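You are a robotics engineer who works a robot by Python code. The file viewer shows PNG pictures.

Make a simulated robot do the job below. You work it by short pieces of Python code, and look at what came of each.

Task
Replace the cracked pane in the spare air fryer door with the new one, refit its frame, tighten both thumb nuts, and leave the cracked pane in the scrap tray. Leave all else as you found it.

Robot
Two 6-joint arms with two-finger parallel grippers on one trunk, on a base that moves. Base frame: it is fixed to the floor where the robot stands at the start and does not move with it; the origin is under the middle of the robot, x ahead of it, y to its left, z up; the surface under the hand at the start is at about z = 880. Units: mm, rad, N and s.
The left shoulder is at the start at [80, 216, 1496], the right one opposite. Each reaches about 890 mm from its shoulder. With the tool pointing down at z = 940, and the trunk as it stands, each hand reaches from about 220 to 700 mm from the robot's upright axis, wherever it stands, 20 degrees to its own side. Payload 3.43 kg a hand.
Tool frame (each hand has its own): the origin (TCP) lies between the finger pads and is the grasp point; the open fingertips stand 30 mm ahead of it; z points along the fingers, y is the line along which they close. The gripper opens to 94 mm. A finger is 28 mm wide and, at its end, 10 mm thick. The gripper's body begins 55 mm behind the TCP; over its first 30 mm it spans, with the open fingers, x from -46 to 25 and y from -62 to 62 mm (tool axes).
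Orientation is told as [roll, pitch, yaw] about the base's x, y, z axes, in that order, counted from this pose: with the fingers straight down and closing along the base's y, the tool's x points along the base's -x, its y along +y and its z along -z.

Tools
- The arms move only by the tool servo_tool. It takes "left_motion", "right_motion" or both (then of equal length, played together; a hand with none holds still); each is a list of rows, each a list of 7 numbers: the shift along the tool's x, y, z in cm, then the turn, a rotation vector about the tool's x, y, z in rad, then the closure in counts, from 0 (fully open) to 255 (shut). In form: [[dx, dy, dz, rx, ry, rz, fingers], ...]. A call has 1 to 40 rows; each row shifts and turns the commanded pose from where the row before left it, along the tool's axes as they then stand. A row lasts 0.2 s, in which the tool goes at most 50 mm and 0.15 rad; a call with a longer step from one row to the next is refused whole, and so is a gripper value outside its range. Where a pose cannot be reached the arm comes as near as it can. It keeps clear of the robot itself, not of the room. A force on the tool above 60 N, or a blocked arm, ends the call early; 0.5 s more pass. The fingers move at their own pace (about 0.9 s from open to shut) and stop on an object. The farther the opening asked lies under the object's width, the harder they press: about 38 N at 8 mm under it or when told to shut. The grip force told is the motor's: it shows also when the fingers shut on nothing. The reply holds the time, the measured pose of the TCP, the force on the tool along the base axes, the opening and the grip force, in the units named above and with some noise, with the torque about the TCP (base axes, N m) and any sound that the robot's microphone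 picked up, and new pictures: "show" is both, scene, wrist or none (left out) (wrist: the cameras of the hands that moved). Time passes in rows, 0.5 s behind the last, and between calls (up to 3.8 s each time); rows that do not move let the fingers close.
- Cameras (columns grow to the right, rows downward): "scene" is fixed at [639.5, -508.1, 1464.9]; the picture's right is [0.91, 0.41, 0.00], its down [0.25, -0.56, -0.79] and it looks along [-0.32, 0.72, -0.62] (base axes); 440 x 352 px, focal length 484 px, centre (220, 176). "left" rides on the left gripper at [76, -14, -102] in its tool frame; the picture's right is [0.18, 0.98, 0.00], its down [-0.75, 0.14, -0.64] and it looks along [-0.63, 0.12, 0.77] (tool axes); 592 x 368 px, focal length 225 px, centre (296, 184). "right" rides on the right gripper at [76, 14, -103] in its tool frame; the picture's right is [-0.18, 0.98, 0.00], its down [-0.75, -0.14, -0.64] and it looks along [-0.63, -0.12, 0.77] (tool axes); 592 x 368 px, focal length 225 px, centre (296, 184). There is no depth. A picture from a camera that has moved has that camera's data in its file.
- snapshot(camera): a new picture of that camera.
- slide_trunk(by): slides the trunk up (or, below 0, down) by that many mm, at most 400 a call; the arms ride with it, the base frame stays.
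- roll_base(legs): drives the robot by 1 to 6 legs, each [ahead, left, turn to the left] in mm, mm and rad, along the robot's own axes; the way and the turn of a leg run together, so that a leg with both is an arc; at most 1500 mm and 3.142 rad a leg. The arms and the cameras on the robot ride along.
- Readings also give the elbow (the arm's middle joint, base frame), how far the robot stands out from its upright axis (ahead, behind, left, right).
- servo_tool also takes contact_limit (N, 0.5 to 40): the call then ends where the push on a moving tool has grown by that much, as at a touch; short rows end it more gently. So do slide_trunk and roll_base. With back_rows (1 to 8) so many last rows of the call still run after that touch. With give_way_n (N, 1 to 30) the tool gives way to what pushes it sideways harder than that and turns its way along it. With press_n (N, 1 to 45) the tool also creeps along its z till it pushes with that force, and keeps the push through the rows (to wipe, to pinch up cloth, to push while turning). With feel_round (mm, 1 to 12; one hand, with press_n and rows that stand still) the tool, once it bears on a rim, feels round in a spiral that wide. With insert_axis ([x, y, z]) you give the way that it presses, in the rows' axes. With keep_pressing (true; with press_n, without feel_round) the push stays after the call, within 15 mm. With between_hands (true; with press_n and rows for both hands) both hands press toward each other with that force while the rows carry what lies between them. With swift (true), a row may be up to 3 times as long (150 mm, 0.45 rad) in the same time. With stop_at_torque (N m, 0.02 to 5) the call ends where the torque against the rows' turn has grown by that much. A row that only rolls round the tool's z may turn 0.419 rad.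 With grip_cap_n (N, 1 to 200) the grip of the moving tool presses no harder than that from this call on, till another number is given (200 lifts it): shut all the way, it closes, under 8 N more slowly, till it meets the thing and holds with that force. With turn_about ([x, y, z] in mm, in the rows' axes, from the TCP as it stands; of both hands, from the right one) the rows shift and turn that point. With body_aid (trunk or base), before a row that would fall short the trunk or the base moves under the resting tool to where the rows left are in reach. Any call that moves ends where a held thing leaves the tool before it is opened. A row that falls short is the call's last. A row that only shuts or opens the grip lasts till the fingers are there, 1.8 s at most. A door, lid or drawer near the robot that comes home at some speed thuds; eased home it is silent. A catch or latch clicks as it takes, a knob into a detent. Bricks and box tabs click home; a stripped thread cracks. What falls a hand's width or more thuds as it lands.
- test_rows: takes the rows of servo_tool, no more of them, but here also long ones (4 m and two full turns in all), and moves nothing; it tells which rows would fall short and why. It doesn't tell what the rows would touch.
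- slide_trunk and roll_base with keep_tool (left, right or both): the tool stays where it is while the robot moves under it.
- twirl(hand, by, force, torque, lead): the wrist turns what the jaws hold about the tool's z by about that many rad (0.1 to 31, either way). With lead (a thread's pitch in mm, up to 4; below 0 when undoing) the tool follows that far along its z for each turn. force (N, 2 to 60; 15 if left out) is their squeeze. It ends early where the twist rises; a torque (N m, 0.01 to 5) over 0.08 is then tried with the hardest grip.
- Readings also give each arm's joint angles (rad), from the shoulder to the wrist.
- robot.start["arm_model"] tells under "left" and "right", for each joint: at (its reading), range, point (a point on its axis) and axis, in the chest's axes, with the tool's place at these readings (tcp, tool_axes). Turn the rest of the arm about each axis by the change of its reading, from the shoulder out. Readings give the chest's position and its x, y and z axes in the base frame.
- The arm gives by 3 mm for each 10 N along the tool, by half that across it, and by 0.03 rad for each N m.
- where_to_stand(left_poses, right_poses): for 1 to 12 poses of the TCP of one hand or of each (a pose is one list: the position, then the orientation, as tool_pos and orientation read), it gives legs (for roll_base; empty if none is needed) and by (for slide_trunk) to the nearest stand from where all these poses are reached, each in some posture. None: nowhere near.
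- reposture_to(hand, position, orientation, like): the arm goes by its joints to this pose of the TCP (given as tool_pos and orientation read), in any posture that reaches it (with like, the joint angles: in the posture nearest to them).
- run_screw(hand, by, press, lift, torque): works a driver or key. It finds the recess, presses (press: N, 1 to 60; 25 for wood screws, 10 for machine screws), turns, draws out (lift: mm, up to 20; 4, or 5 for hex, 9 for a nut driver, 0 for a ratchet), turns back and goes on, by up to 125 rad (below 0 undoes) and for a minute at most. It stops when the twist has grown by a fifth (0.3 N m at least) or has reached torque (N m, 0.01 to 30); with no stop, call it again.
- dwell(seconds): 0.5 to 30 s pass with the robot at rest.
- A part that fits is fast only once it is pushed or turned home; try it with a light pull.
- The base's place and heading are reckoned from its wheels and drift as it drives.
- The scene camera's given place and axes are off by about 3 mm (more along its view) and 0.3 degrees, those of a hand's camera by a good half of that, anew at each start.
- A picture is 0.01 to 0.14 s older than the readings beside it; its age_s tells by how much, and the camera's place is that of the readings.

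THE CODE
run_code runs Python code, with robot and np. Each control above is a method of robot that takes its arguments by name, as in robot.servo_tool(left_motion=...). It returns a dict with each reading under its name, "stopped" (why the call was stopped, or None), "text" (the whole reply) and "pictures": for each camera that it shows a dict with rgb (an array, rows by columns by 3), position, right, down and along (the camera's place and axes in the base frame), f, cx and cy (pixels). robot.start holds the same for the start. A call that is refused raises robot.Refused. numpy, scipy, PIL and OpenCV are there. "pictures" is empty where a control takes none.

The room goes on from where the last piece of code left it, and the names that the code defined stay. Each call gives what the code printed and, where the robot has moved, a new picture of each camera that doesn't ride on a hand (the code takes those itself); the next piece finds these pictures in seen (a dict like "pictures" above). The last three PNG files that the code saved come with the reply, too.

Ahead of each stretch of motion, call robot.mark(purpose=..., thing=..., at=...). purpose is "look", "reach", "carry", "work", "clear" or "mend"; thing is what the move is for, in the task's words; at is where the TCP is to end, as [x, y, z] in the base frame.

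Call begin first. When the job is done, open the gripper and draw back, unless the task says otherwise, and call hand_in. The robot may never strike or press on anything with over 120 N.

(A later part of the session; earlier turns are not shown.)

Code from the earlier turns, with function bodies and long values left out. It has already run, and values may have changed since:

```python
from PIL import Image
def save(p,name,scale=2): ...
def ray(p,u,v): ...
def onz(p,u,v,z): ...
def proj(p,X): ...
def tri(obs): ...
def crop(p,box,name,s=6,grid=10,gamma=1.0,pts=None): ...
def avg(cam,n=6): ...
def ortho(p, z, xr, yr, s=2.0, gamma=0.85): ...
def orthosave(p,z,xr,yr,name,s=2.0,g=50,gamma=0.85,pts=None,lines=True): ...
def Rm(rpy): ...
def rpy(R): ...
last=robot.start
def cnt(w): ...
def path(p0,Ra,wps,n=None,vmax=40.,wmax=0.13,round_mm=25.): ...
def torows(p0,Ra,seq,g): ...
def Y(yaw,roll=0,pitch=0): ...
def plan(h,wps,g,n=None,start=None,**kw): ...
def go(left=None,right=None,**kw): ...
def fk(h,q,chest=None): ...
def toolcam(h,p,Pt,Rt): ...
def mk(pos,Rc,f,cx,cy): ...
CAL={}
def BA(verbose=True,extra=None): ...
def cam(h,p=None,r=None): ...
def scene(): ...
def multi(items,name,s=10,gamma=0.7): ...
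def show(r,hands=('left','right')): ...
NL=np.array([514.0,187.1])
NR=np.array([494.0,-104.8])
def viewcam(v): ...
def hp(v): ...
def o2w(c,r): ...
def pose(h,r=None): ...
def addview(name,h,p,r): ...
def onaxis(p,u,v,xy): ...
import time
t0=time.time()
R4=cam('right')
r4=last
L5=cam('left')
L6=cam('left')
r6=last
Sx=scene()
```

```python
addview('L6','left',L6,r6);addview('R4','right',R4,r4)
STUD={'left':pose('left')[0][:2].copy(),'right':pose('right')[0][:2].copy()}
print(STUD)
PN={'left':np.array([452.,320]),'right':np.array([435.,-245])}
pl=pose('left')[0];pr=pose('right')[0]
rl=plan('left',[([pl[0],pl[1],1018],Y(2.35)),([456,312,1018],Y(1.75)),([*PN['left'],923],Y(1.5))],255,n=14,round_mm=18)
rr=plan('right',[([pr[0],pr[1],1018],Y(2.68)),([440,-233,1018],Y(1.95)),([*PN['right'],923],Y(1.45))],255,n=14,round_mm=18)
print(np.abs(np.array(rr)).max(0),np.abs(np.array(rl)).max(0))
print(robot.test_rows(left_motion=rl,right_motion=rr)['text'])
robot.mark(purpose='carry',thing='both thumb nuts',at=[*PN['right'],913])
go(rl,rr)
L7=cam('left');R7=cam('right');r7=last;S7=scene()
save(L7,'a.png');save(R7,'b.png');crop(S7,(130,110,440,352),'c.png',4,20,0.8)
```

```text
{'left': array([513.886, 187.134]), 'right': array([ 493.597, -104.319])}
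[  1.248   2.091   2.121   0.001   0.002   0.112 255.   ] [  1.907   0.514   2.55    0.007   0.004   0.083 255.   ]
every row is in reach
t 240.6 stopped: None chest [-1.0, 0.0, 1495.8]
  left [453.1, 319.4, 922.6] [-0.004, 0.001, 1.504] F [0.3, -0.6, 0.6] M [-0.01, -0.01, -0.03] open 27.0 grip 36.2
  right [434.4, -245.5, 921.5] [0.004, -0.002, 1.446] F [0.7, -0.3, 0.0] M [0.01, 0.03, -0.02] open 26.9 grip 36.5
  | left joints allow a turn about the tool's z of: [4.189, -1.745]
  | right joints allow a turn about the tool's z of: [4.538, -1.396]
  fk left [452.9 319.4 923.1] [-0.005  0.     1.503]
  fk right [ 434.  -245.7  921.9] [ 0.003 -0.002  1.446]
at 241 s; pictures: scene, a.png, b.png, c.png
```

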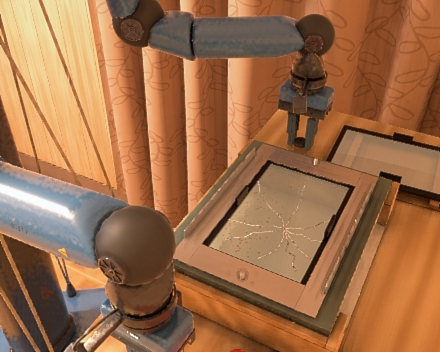

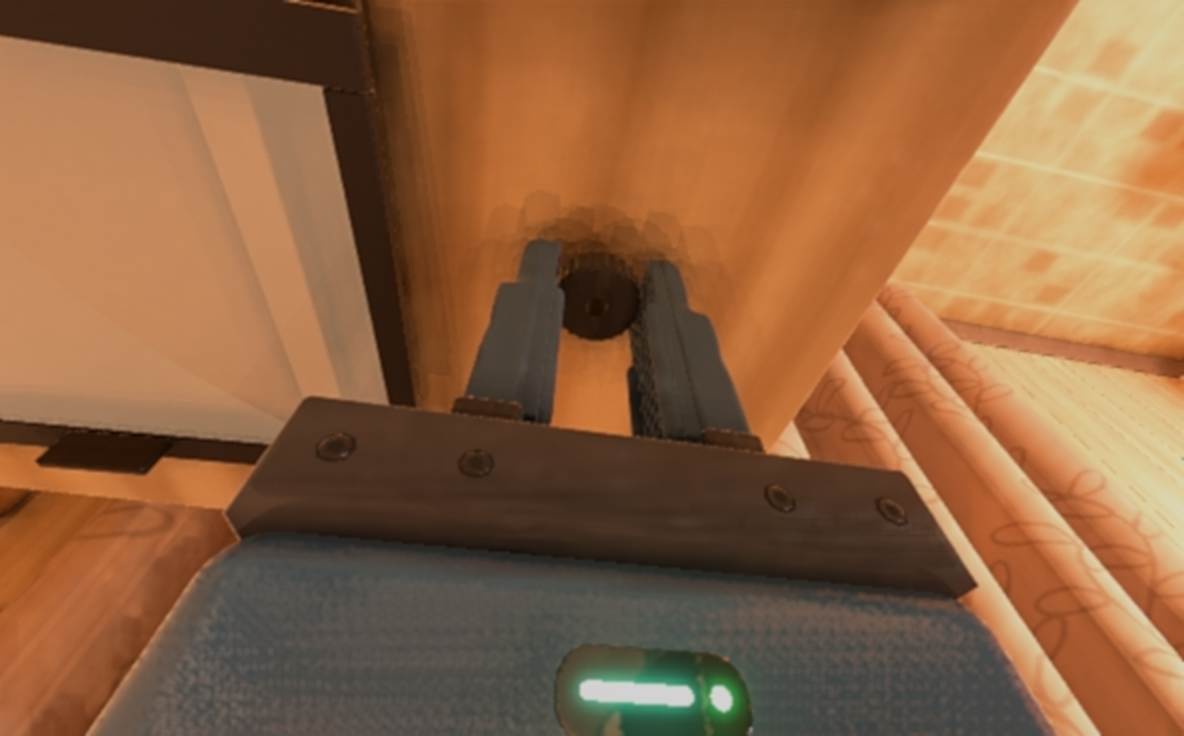

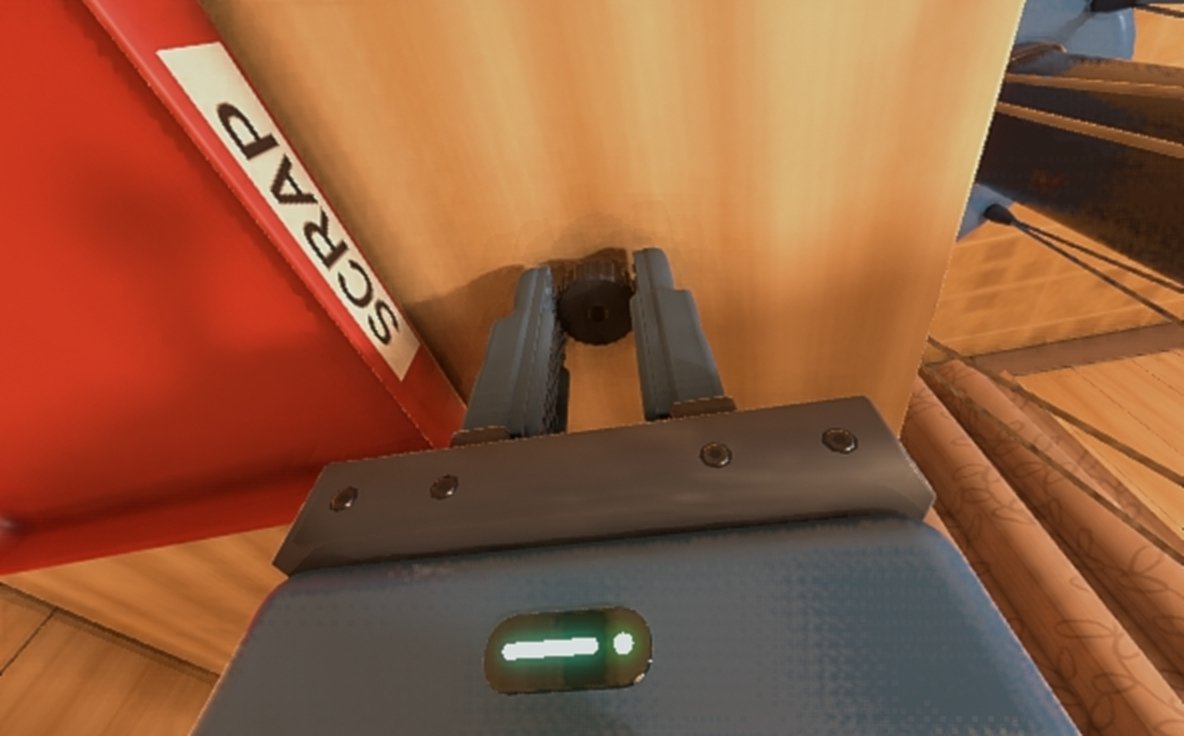

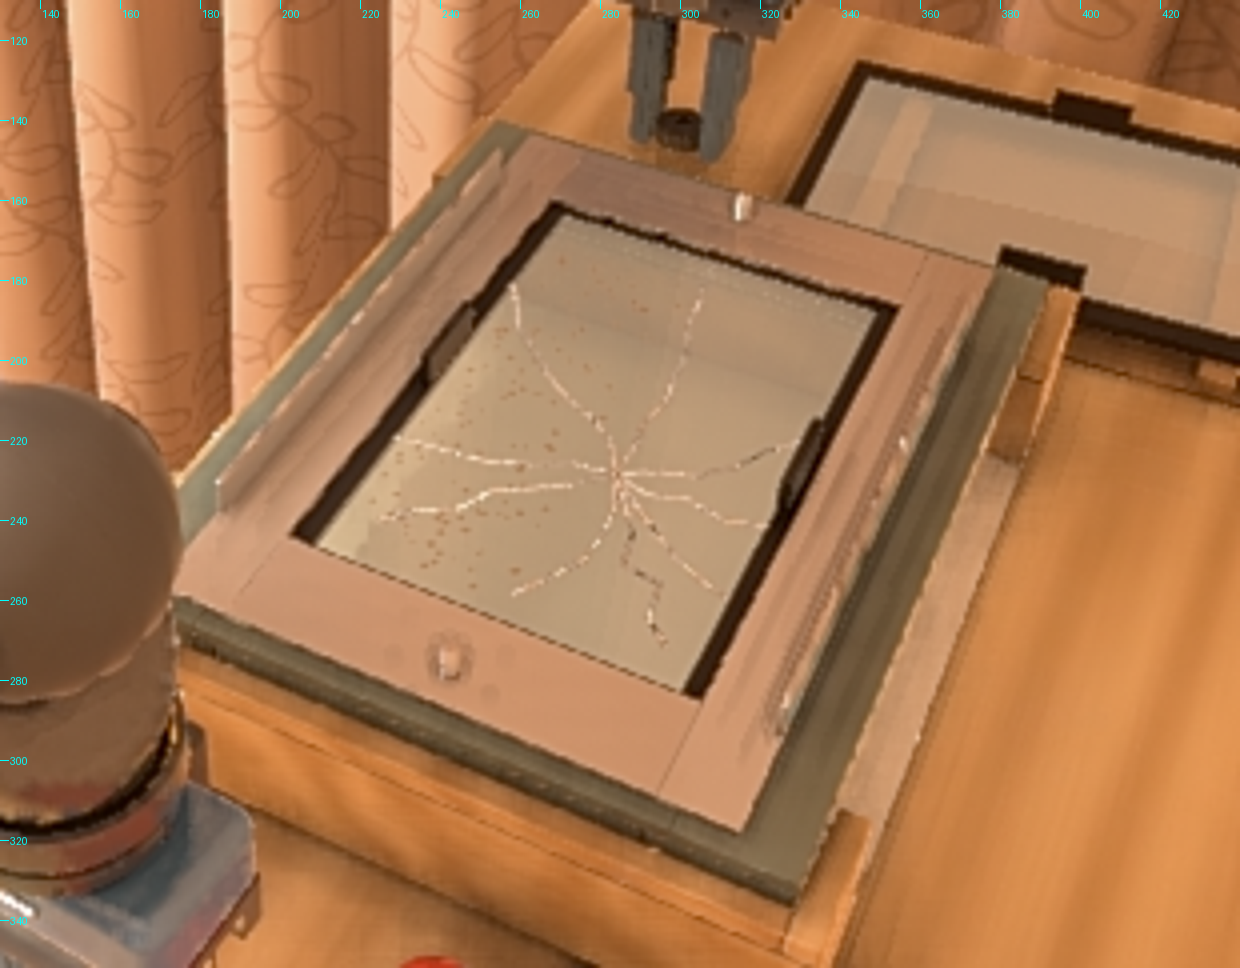

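```python
def lin(h,d,g,n):
    p,A=pose(h); v=A.T@np.array(d,float)/10/n
    return [[*map(float,v),0,0,0,float(g)] for i in range(n)]
go(lin('left',[0,0,-13],255,5),lin('right',[0,0,-13],255,5),contact_limit=3)
```

```text
t 242.2 stopped: stopped in row 5 (left hand): the force on the tool changed by as much as was asked; the commanded pose now lies on the row's line, as far along as the tool got chest [-0.4, -0.1, 1495.8]
  left [454.6, 320.5, 913.3] [-0.003, 0.001, 1.504] F [-1.0, 0.4, 1.2] M [0.0, -0.01, -0.02] open 27.0 grip 36.3
  right [437.7, -245.1, 912.0] [0.006, -0.002, 1.448] F [0.5, 0.9, -0.4] M [-0.02, 0.01, -0.02] open 26.9 grip 36.6
  | left joints allow a turn about the tool's z of: [4.189, -1.745]
  | right joints allow a turn about the tool's z of: [4.538, -1.396]
  | stopped in row 5 (left hand): the force on the tool changed by as much as was asked; the commanded pose now lies on the row's line, as far along as the tool got
  fk left [453.8 320.3 913.7] [-0.004  0.001  1.503]
  fk right [ 436.4 -245.2  912.6] [ 0.004 -0.002  1.448]
at 242 s; pictures: scene
```

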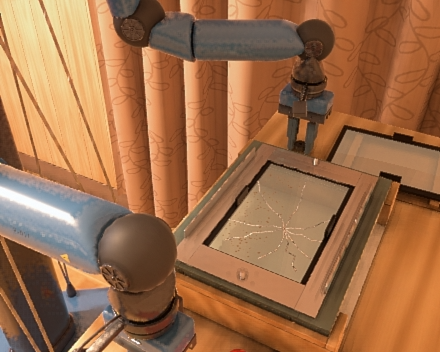

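```python
NUTPOSE={h:pose(h) for h in ('left','right')}
C=(STUD['left']+STUD['right'])/2; dv=STUD['left']-STUD['right']; th=-np.arctan2(dv[0],dv[1]); print(C,th,np.linalg.norm(dv))
th=-0.0688
ex=np.array([np.cos(th),np.sin(th),0]);ey=np.array([-np.sin(th),np.cos(th),0]);C3=np.array([*C,0])
def D2W(x,y,z): return C3+ex*x+ey*y+[0,0,z]
def W2D(p): d=np.array(p)-C3; return np.array([d@ex,d@ey,p[2]])
def dcam(p):
    M=np.stack([ex,ey,[0,0,1.]]); q=dict(p); q['position']=M@(p['position']-C3)
    for k in ('right','down','along'): q[k]=M@p[k]
    return q
orthosave(dcam(S7),950.5,(-160,180),(-210,210),'a.png',3.6,20,0.7)
orthosave(dcam(L6),950.5,(-160,120),(-60,260),'b.png',4,20,0.9)
crop(S7,(225,255,260,290),'c.png',20,10,0.8)
```

```text
[503.742  41.408] -0.06950256545121368 292.15748811211
at 242 s; pictures: a.png, b.png, c.png
```

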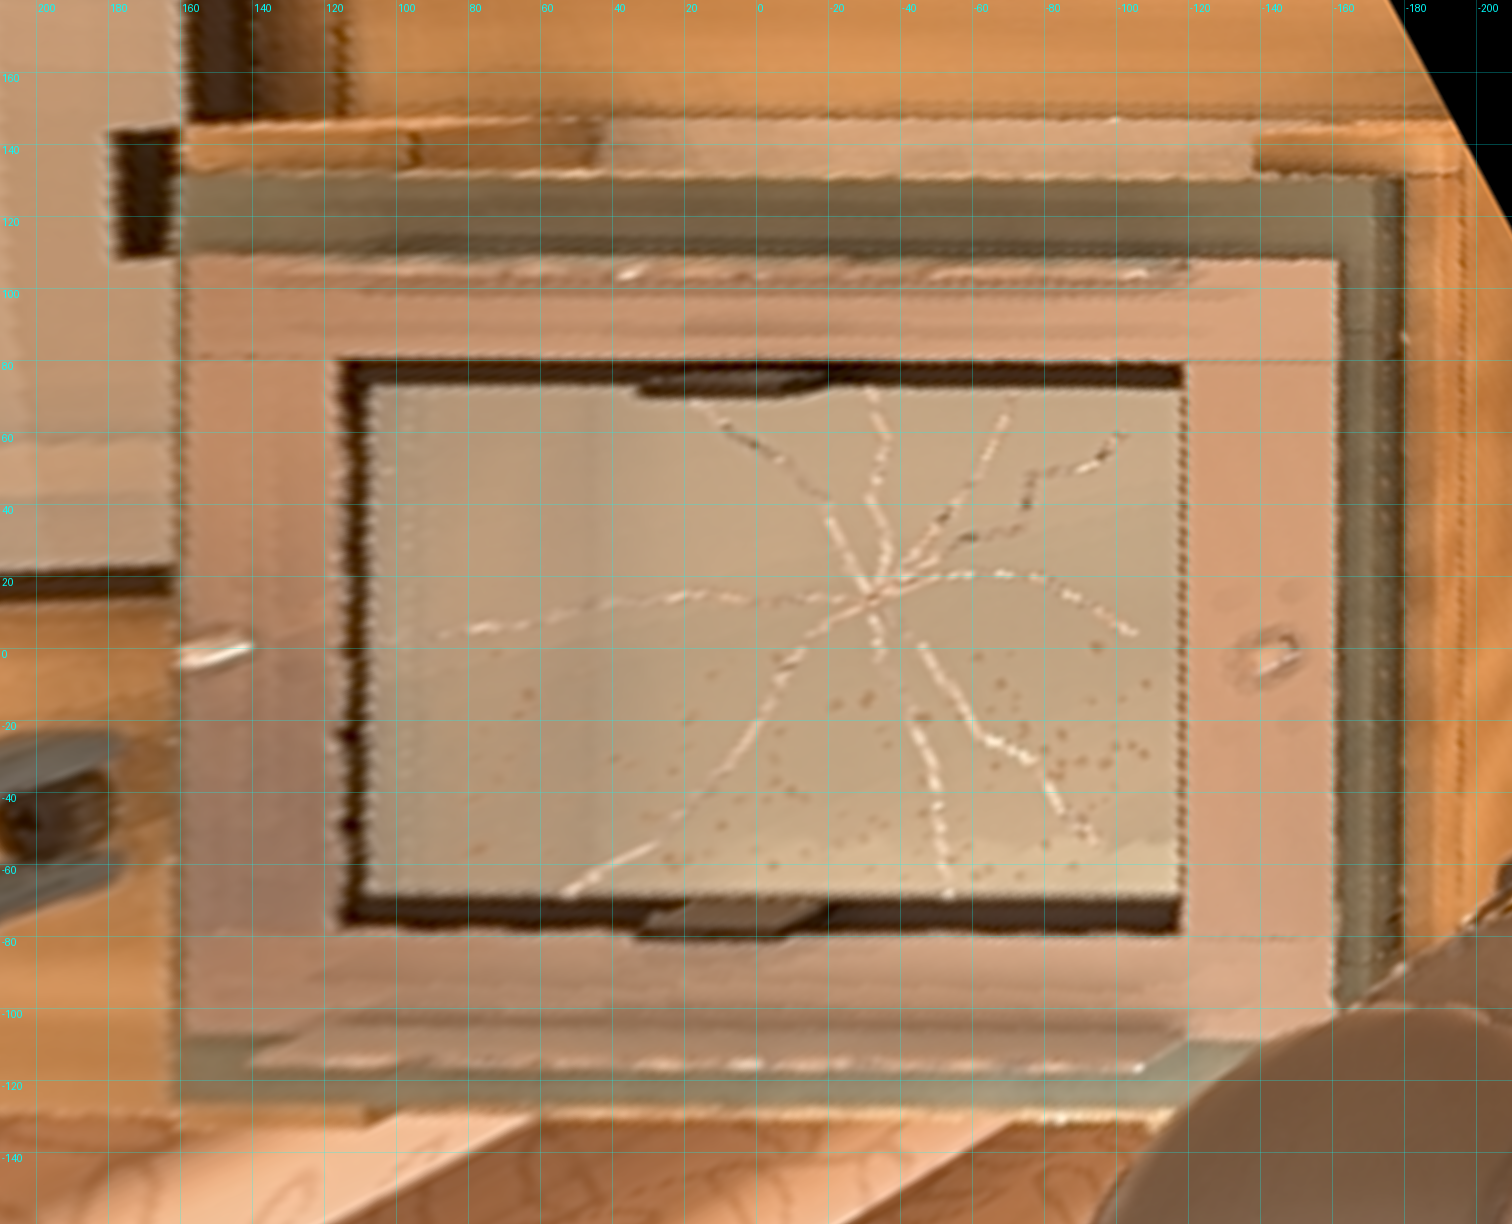

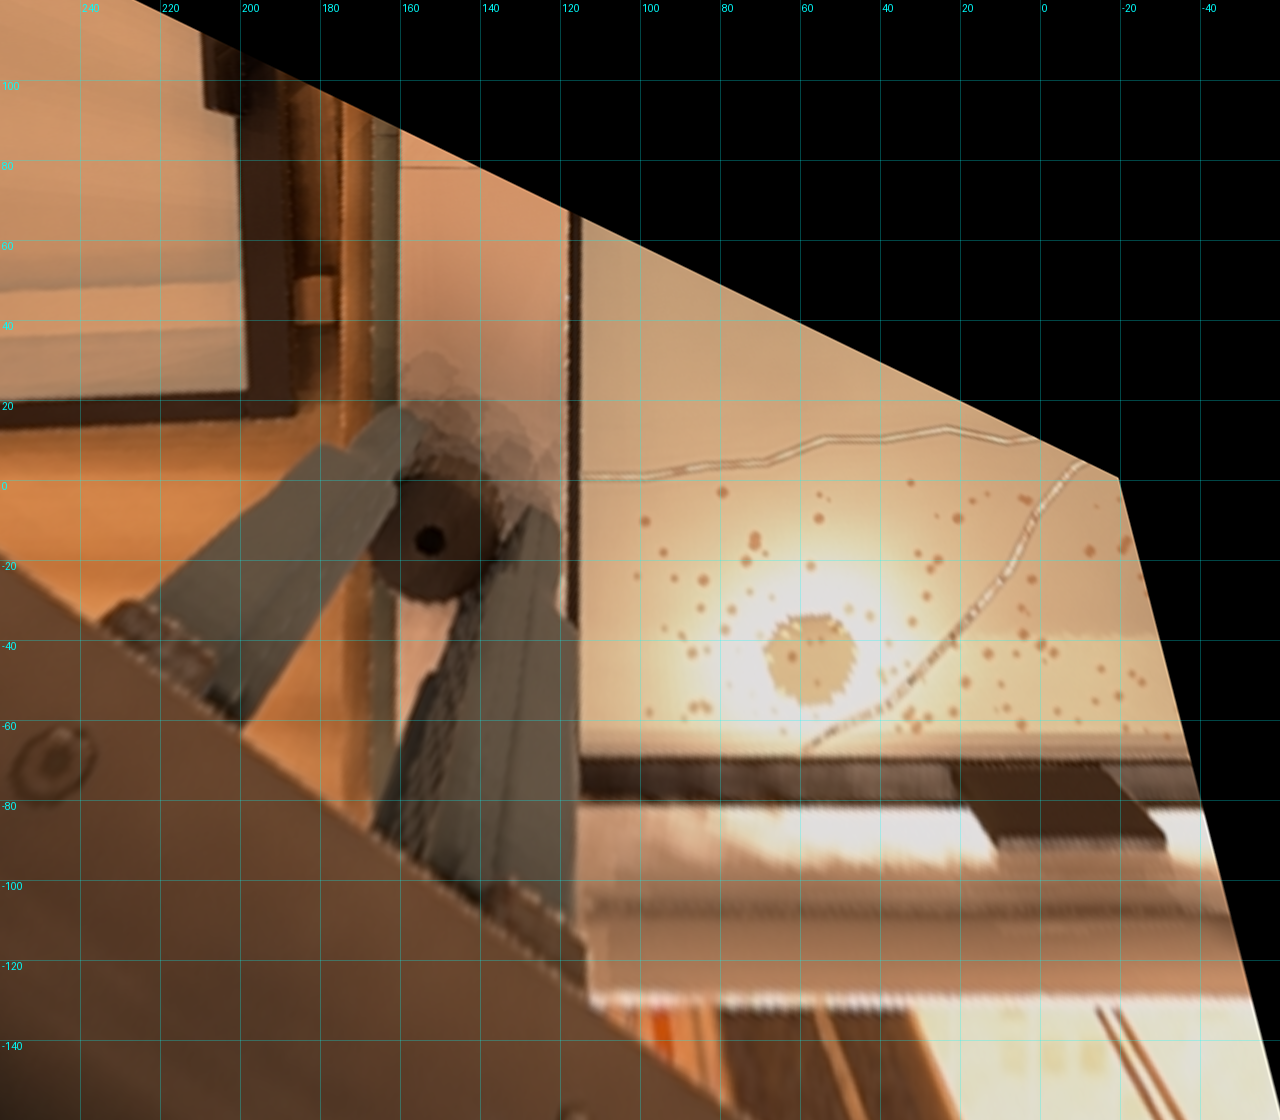

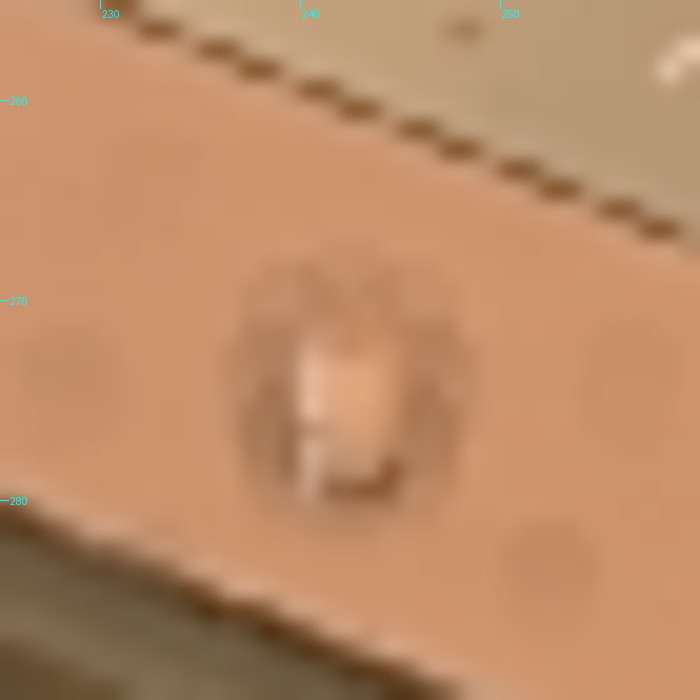

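```python
YD=th+np.pi/2
pl,Al=pose('left')
rib=D2W(-108,0,982.5);print(rib)
rl=plan('left',[([pl[0],pl[1]-3,1015],Al),([425,185,1022],Y(YD)),([rib[0],rib[1],1012],Y(YD))],0,n=12,round_mm=25)
for i,row in enumerate(rl): row[6]=cnt(42) if i<4 else cnt(17)
print(robot.test_rows(left_motion=rl)['text'])
robot.mark(purpose='clear',thing='both thumb nuts',at=list(map(float,pl)))
go([[0]*6+[cnt(42)]],[[0]*6+[cnt(42)]])
robot.mark(purpose='reach',thing='frame',at=list(map(float,rib)))
go(rl)
L8=cam('left');r8=last;S8=scene()
crop(L8,(150,0,450,230),'a.png',5,10,0.8,pts=[D2W(-108,y,969) for y in range(-100,101,20)]+[D2W(-73.5,y,968) for y in (-20,0,20)])
crop(S8,(130,110,440,352),'b.png',4,20,0.8)
```

```text
[395.997  48.832 982.5  ]
every row is in reach
t 243.0 stopped: None chest [-1.0, 0.0, 1495.8]
  left [453.0, 319.8, 913.6] [-0.003, 0.001, 1.504] F [0.0, 0.7, -0.3] M [0.04, -0.01, 0.0] open 41.7 grip 0.0
  right [434.9, -245.1, 913.0] [0.006, -0.002, 1.448] F [-0.3, -0.4, -0.3] M [0.01, 0.04, -0.01] open 41.8 grip 0.0
  | left joints allow a turn about the tool's z of: [4.189, -1.745]
  | right joints allow a turn about the tool's z of: [4.538, -1.396]
  fk left [452.4 319.9 913.5] [-0.004  0.001  1.504]
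  fk right [ 434.7 -245.5  913.4] [ 0.004 -0.002  1.448]
t 245.8 stopped: None chest [-1.1, -0.1, 1495.8]
  left [394.5, 47.4, 1011.2] [0.0, 0.0, 1.504] F [0.8, 0.2, 0.4] M [-0.06, 0.02, 0.04] open 16.8 grip 0.1
  | left joints allow a turn about the tool's z of: [4.887, -0.873]
  fk left [ 393.7   48.3 1011.5] [-0.    -0.     1.504]
at 246 s; pictures: scene, a.png, b.png
```

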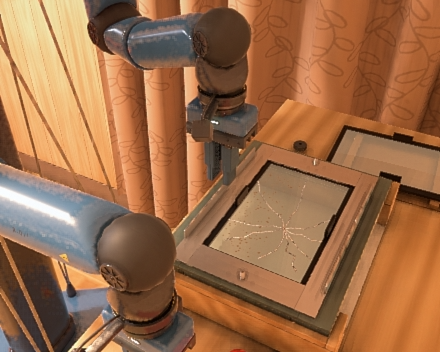

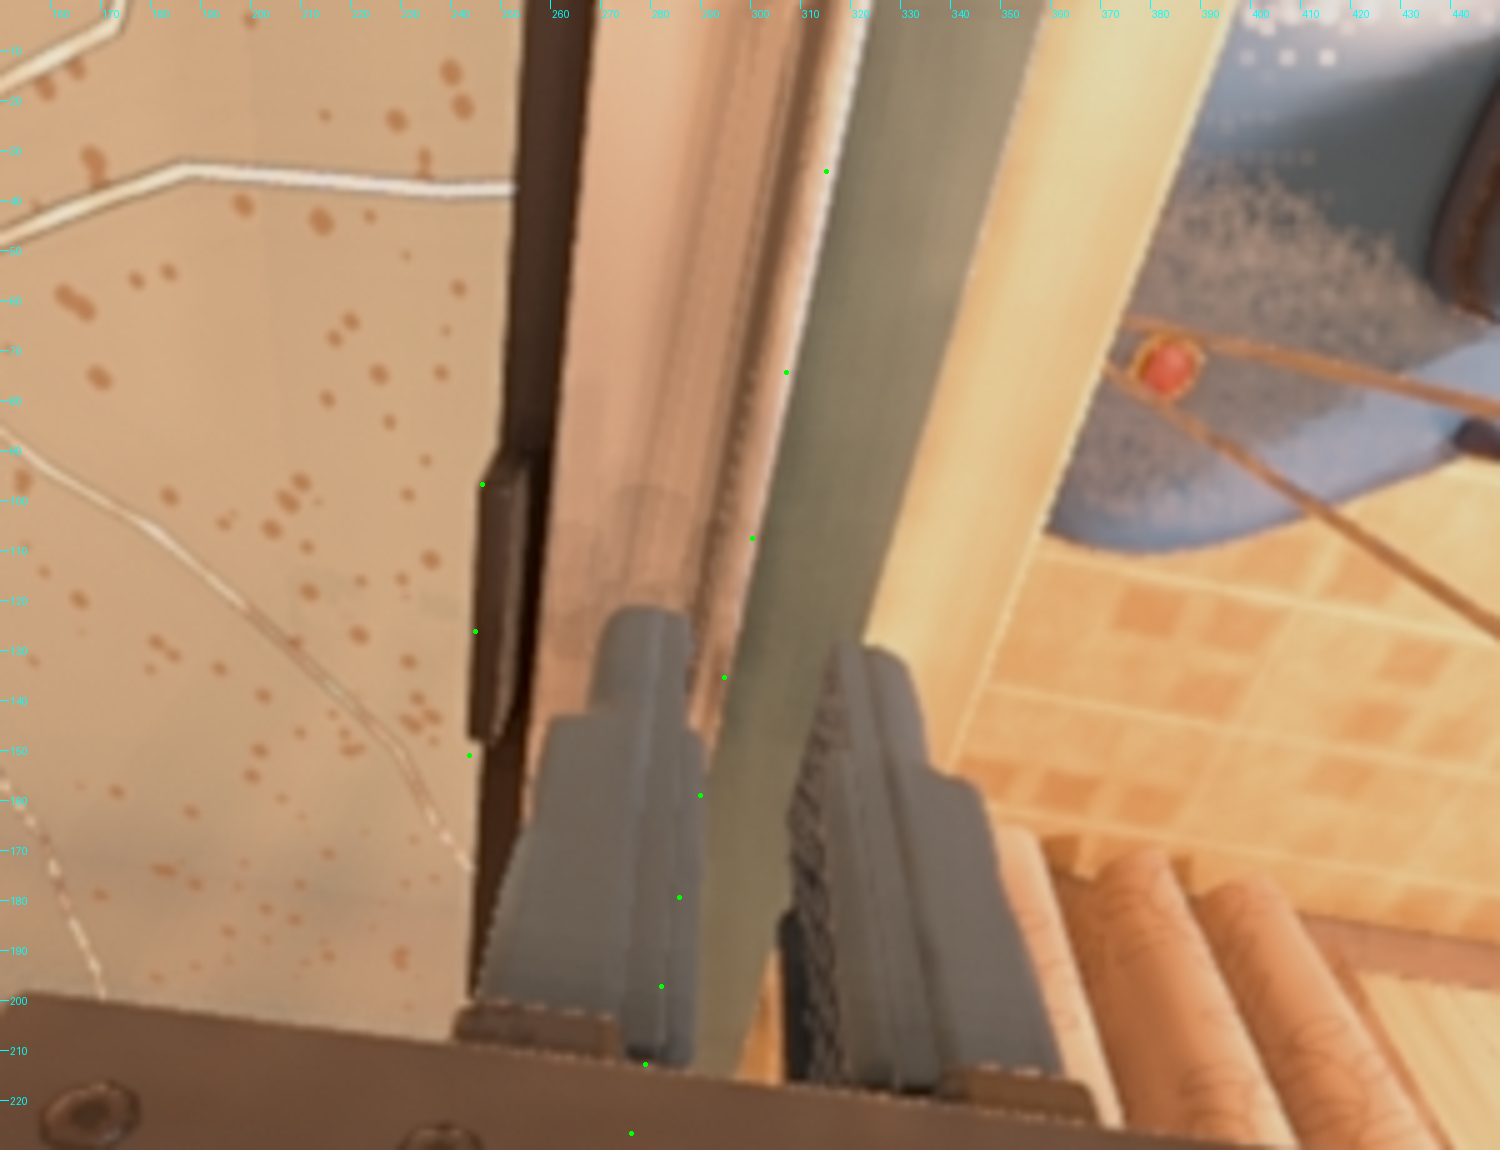

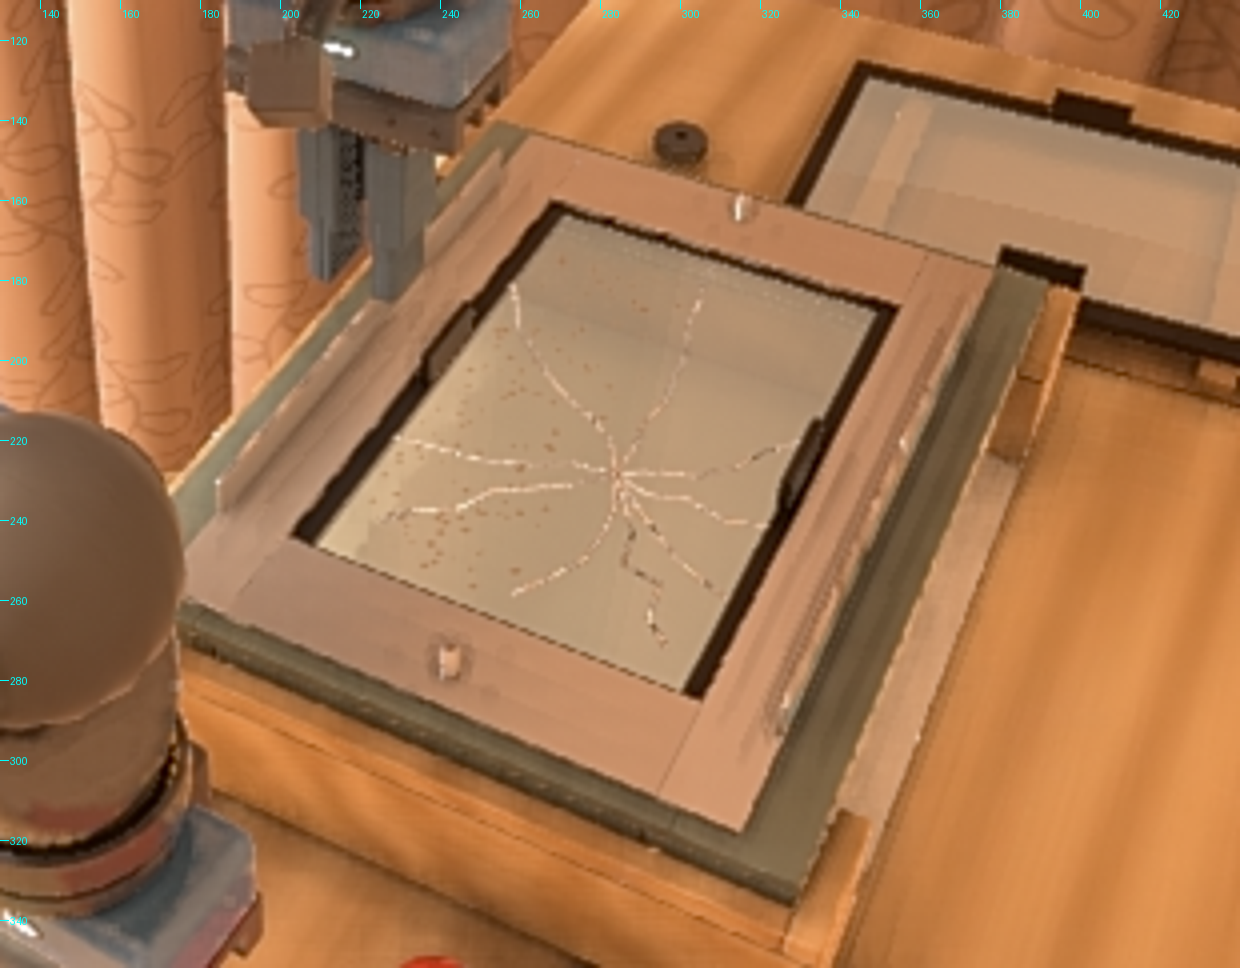

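```python
addview('L8','left',L8,r8)
rib=D2W(-107.2,0,982.8)
go(plan('left',[(rib,Y(YD))],cnt(17),n=5))
L9=cam('left');r9=last
crop(L9,(200,0,400,230),'a.png',5,10,0.8,pts=[D2W(-107.2,y,969) for y in range(-100,101,20)])
```

```text
t 247.1 stopped: None chest [-1.1, -0.1, 1495.8]
  left [397.5, 50.1, 983.8] [0.001, 0.001, 1.493] F [-0.8, 0.8, 1.2] M [0.03, 0.04, 0.01] open 16.5 grip 0.1
  | left joints allow a turn about the tool's z of: [4.887, -0.873]
  fk left [396.6  49.7 983.7] [0.002 0.001 1.493]
at 247 s; pictures: scene, a.png
```

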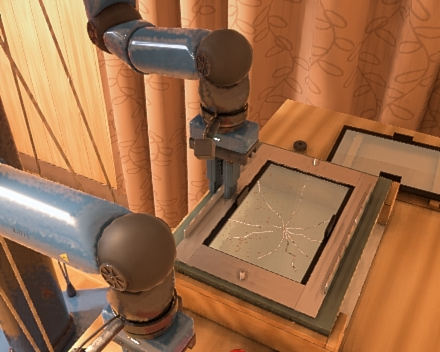

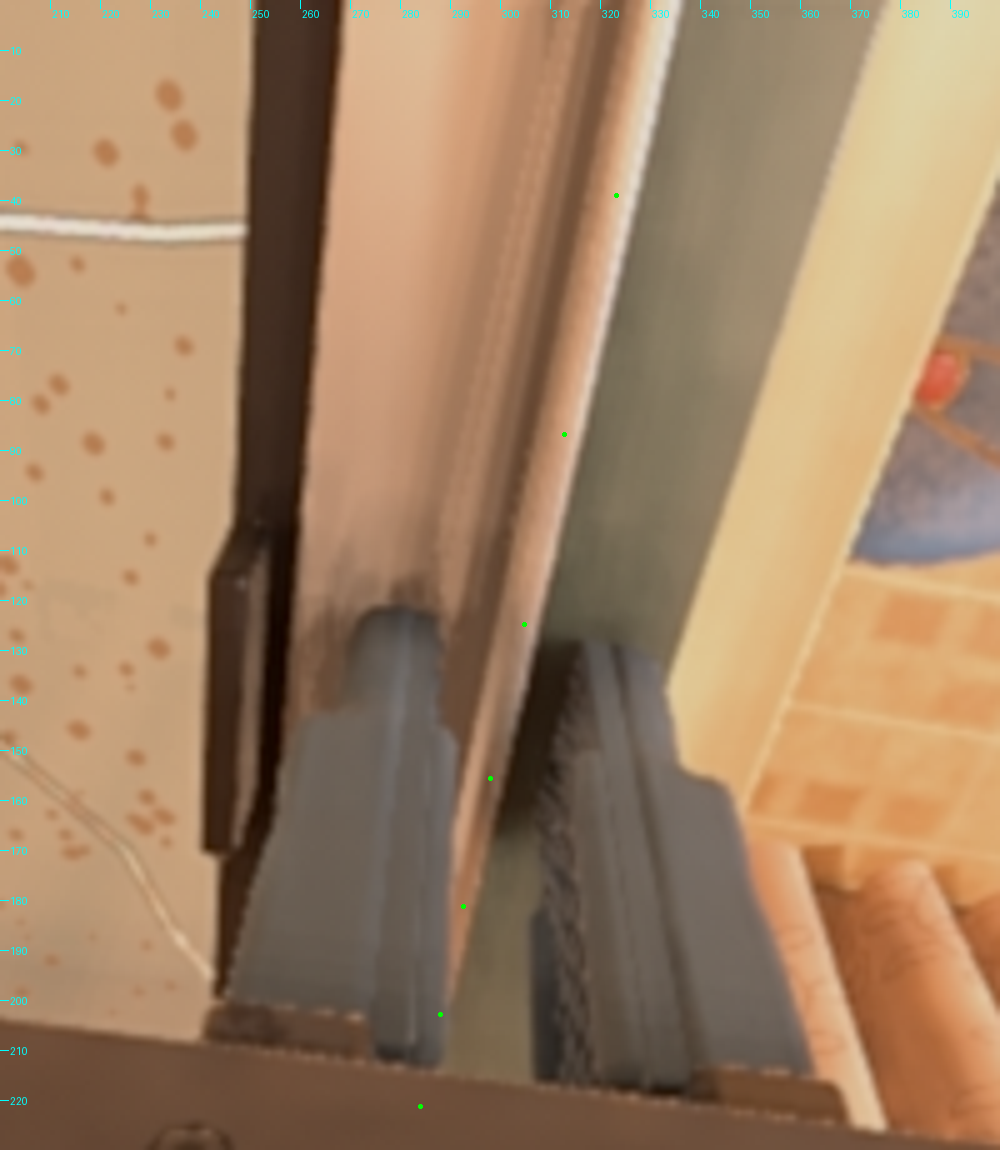

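```python
addview('L9','left',L9,r9)
go([[0,0,0.08,0,0,-0.006,255],[0]*6+[255]])
FRAMEGRIP=pose('left'); L10=cam('left');r10=last;S10=scene()
robot.mark(purpose='carry',thing='frame',at=[686,45,913])
go(lin('left',[0,0,6],255,3)+[[0]*6+[255]]*2)
print(last.get('left_mean force'))
L11=cam('left');r11=last;S11=scene()
crop(S10,(160,120,410,345),'a.png',5,20,0.8);crop(S11,(160,120,410,345),'b.png',5,20,0.8)
multi([(L10,(200,0,400,230)),(L11,(200,0,400,230))],'c.png',4)
```

```text
t 247.8 stopped: None chest [-1.2, -0.2, 1495.9]
  left [398.0, 49.7, 983.9] [-0.001, 0.001, 1.502] F [0.6, 0.0, 3.8] M [0.01, -0.03, -0.06] open 2.4 grip 38.4
  | left joints allow a turn about the tool's z of: [4.887, -0.873]
  fk left [397.4  49.1 984.1] [-0.001  0.002  1.502]
t 248.9 stopped: None chest [-0.7, 0.0, 1495.8]
  left [398.7, 48.3, 987.5] [0.009, 0.001, 1.504] F [-0.7, 0.2, -2.7] M [0.0, 0.25, 0.02] open 2.4 grip 38.0
  | left joints allow a turn about the tool's z of: [4.887, -0.873]
  fk left [397.8  48.6 987.9] [0.009 0.001 1.503]
[0.23, -0.07, -2.47]
at 249 s; pictures: scene, a.png, b.png, c.png
```

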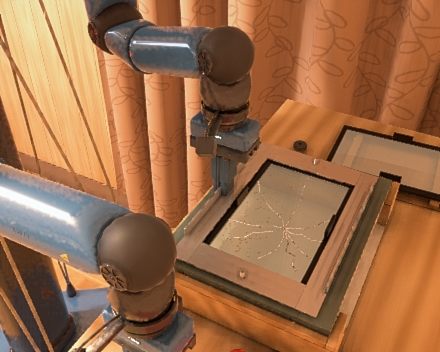

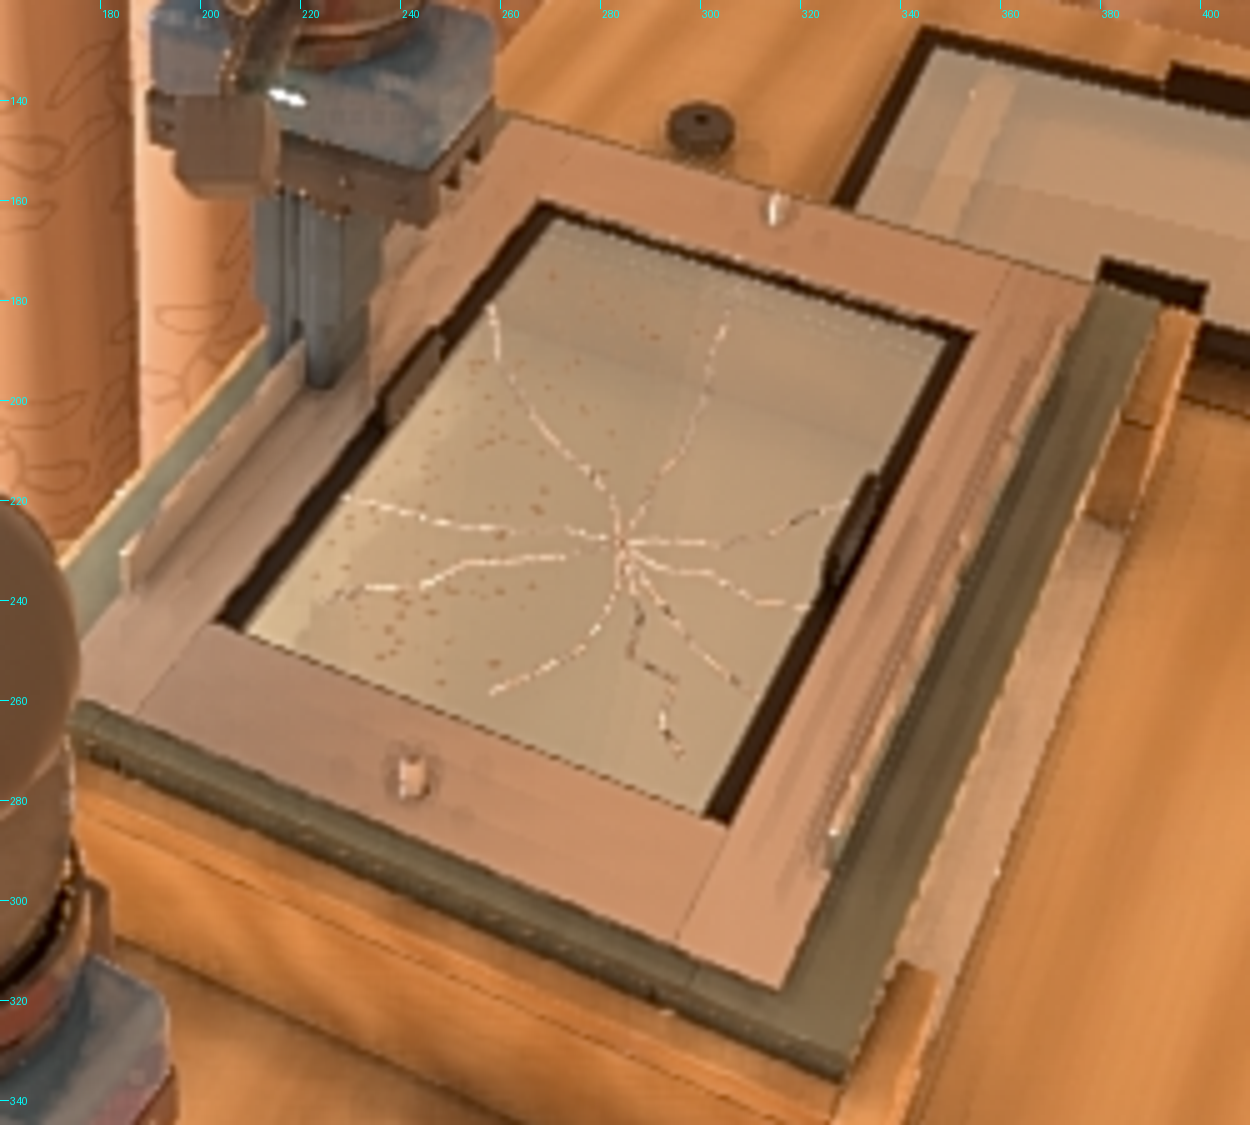

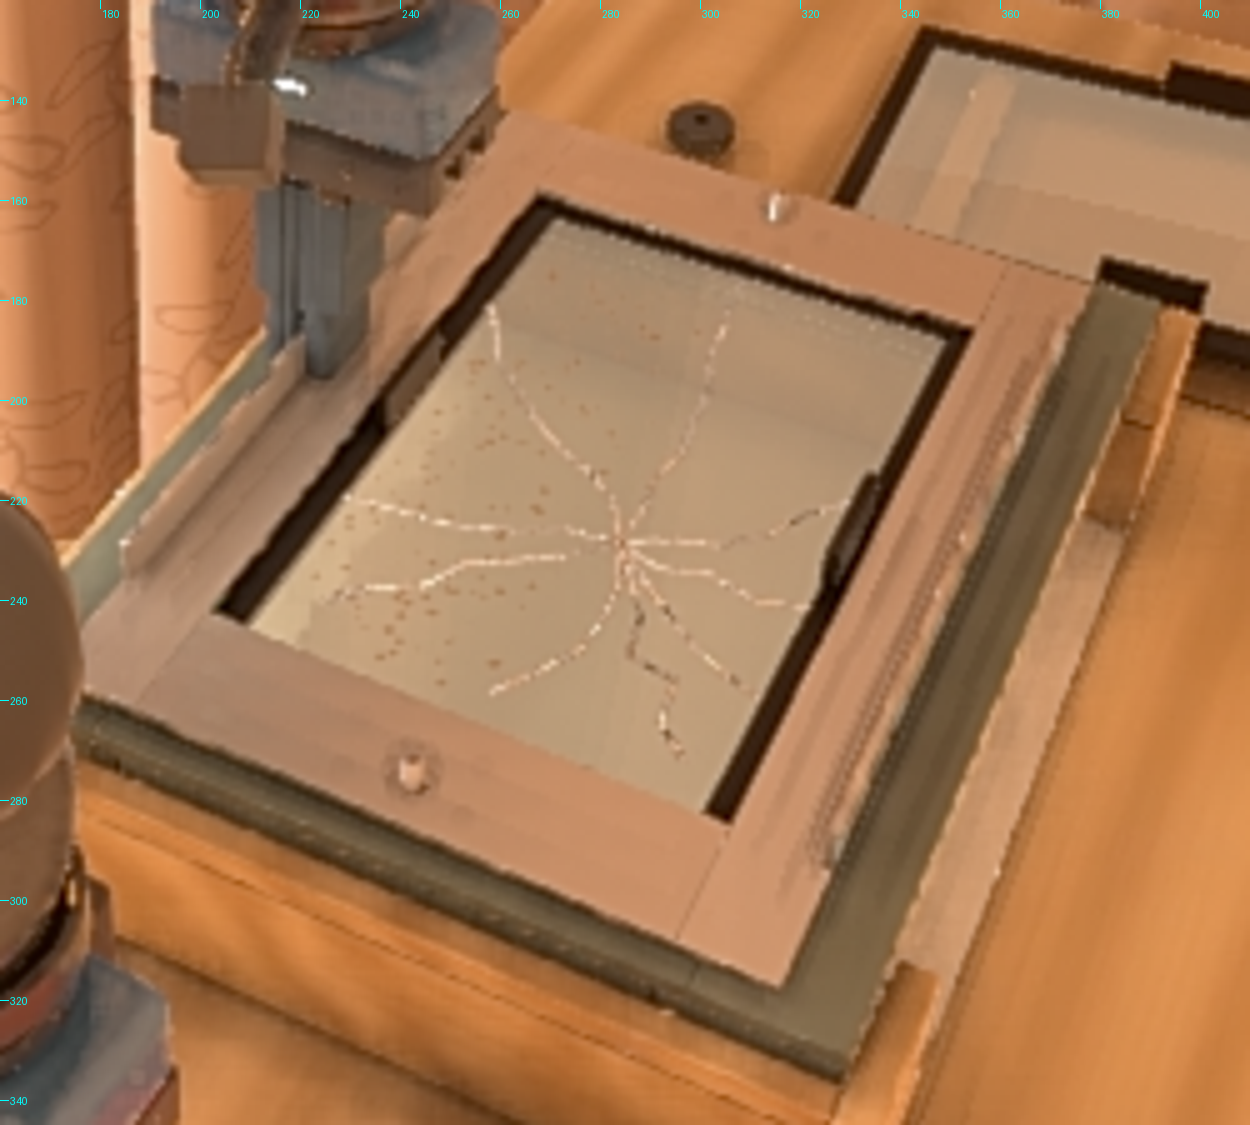

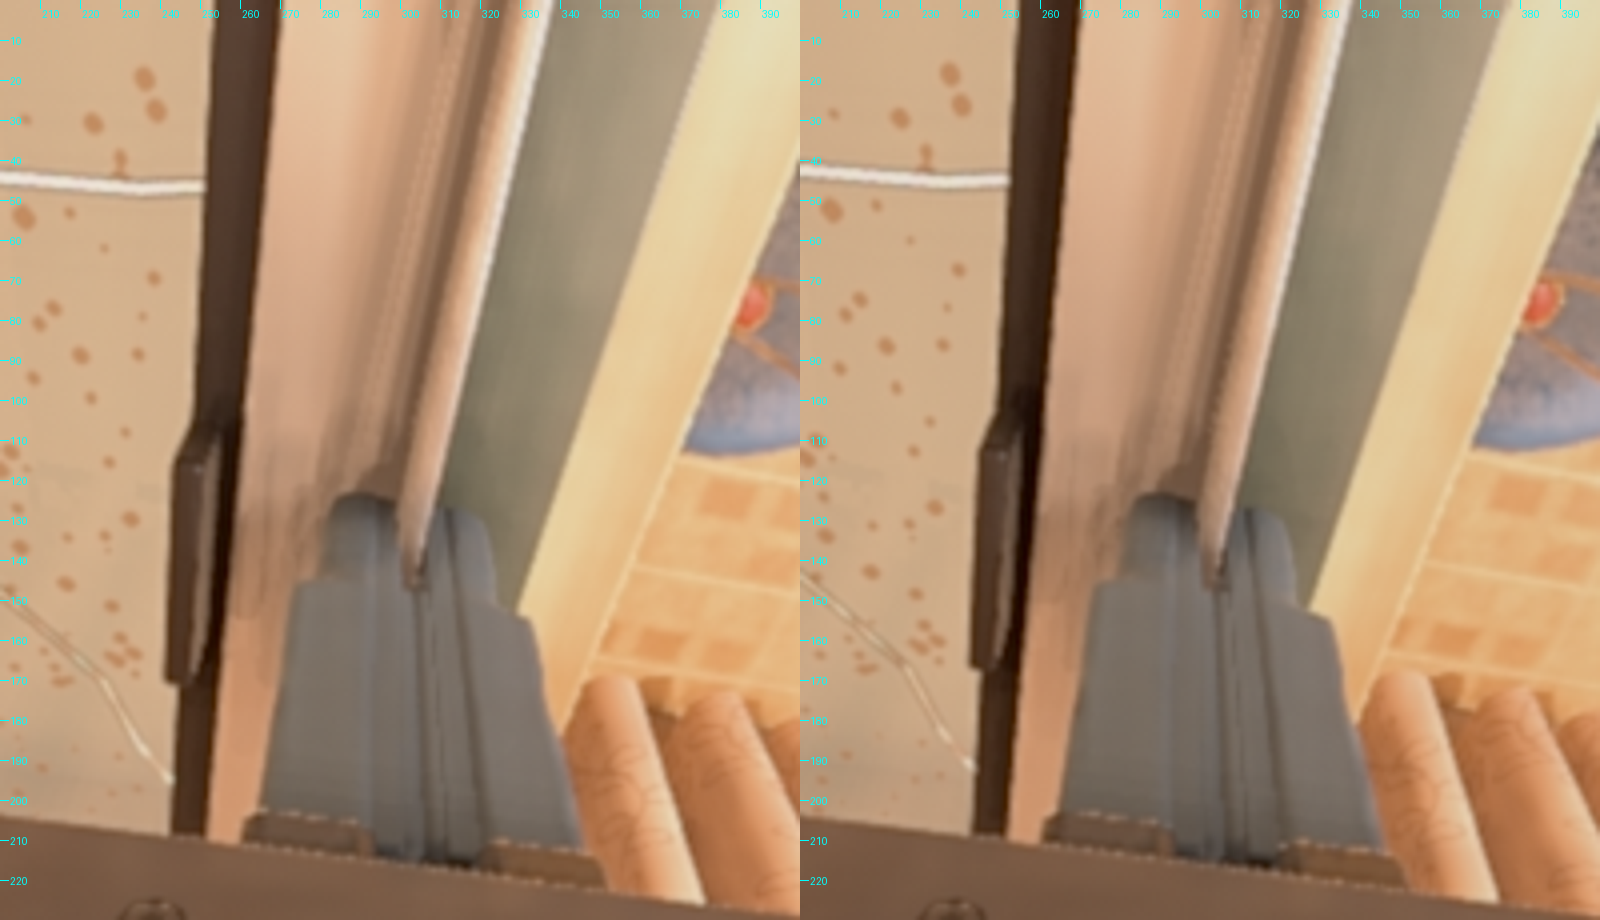

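```python
a=orthosave(dcam(viewcam('R1')),880,(100,520),(-300,330),None,2,50,0.8)
b=orthosave(dcam(viewcam('L1')),880,(100,520),(-300,330),None,2,50,0.8)
im=Image.new('RGB',(a.width,a.height*2));im.paste(a,(0,0));im.paste(b,(0,a.height));im.save('a.png')
orthosave(dcam(S11),880,(100,320),(-300,330),'b.png',2,50,0.8);
```

```text
at 249 s; pictures: a.png, b.png
```

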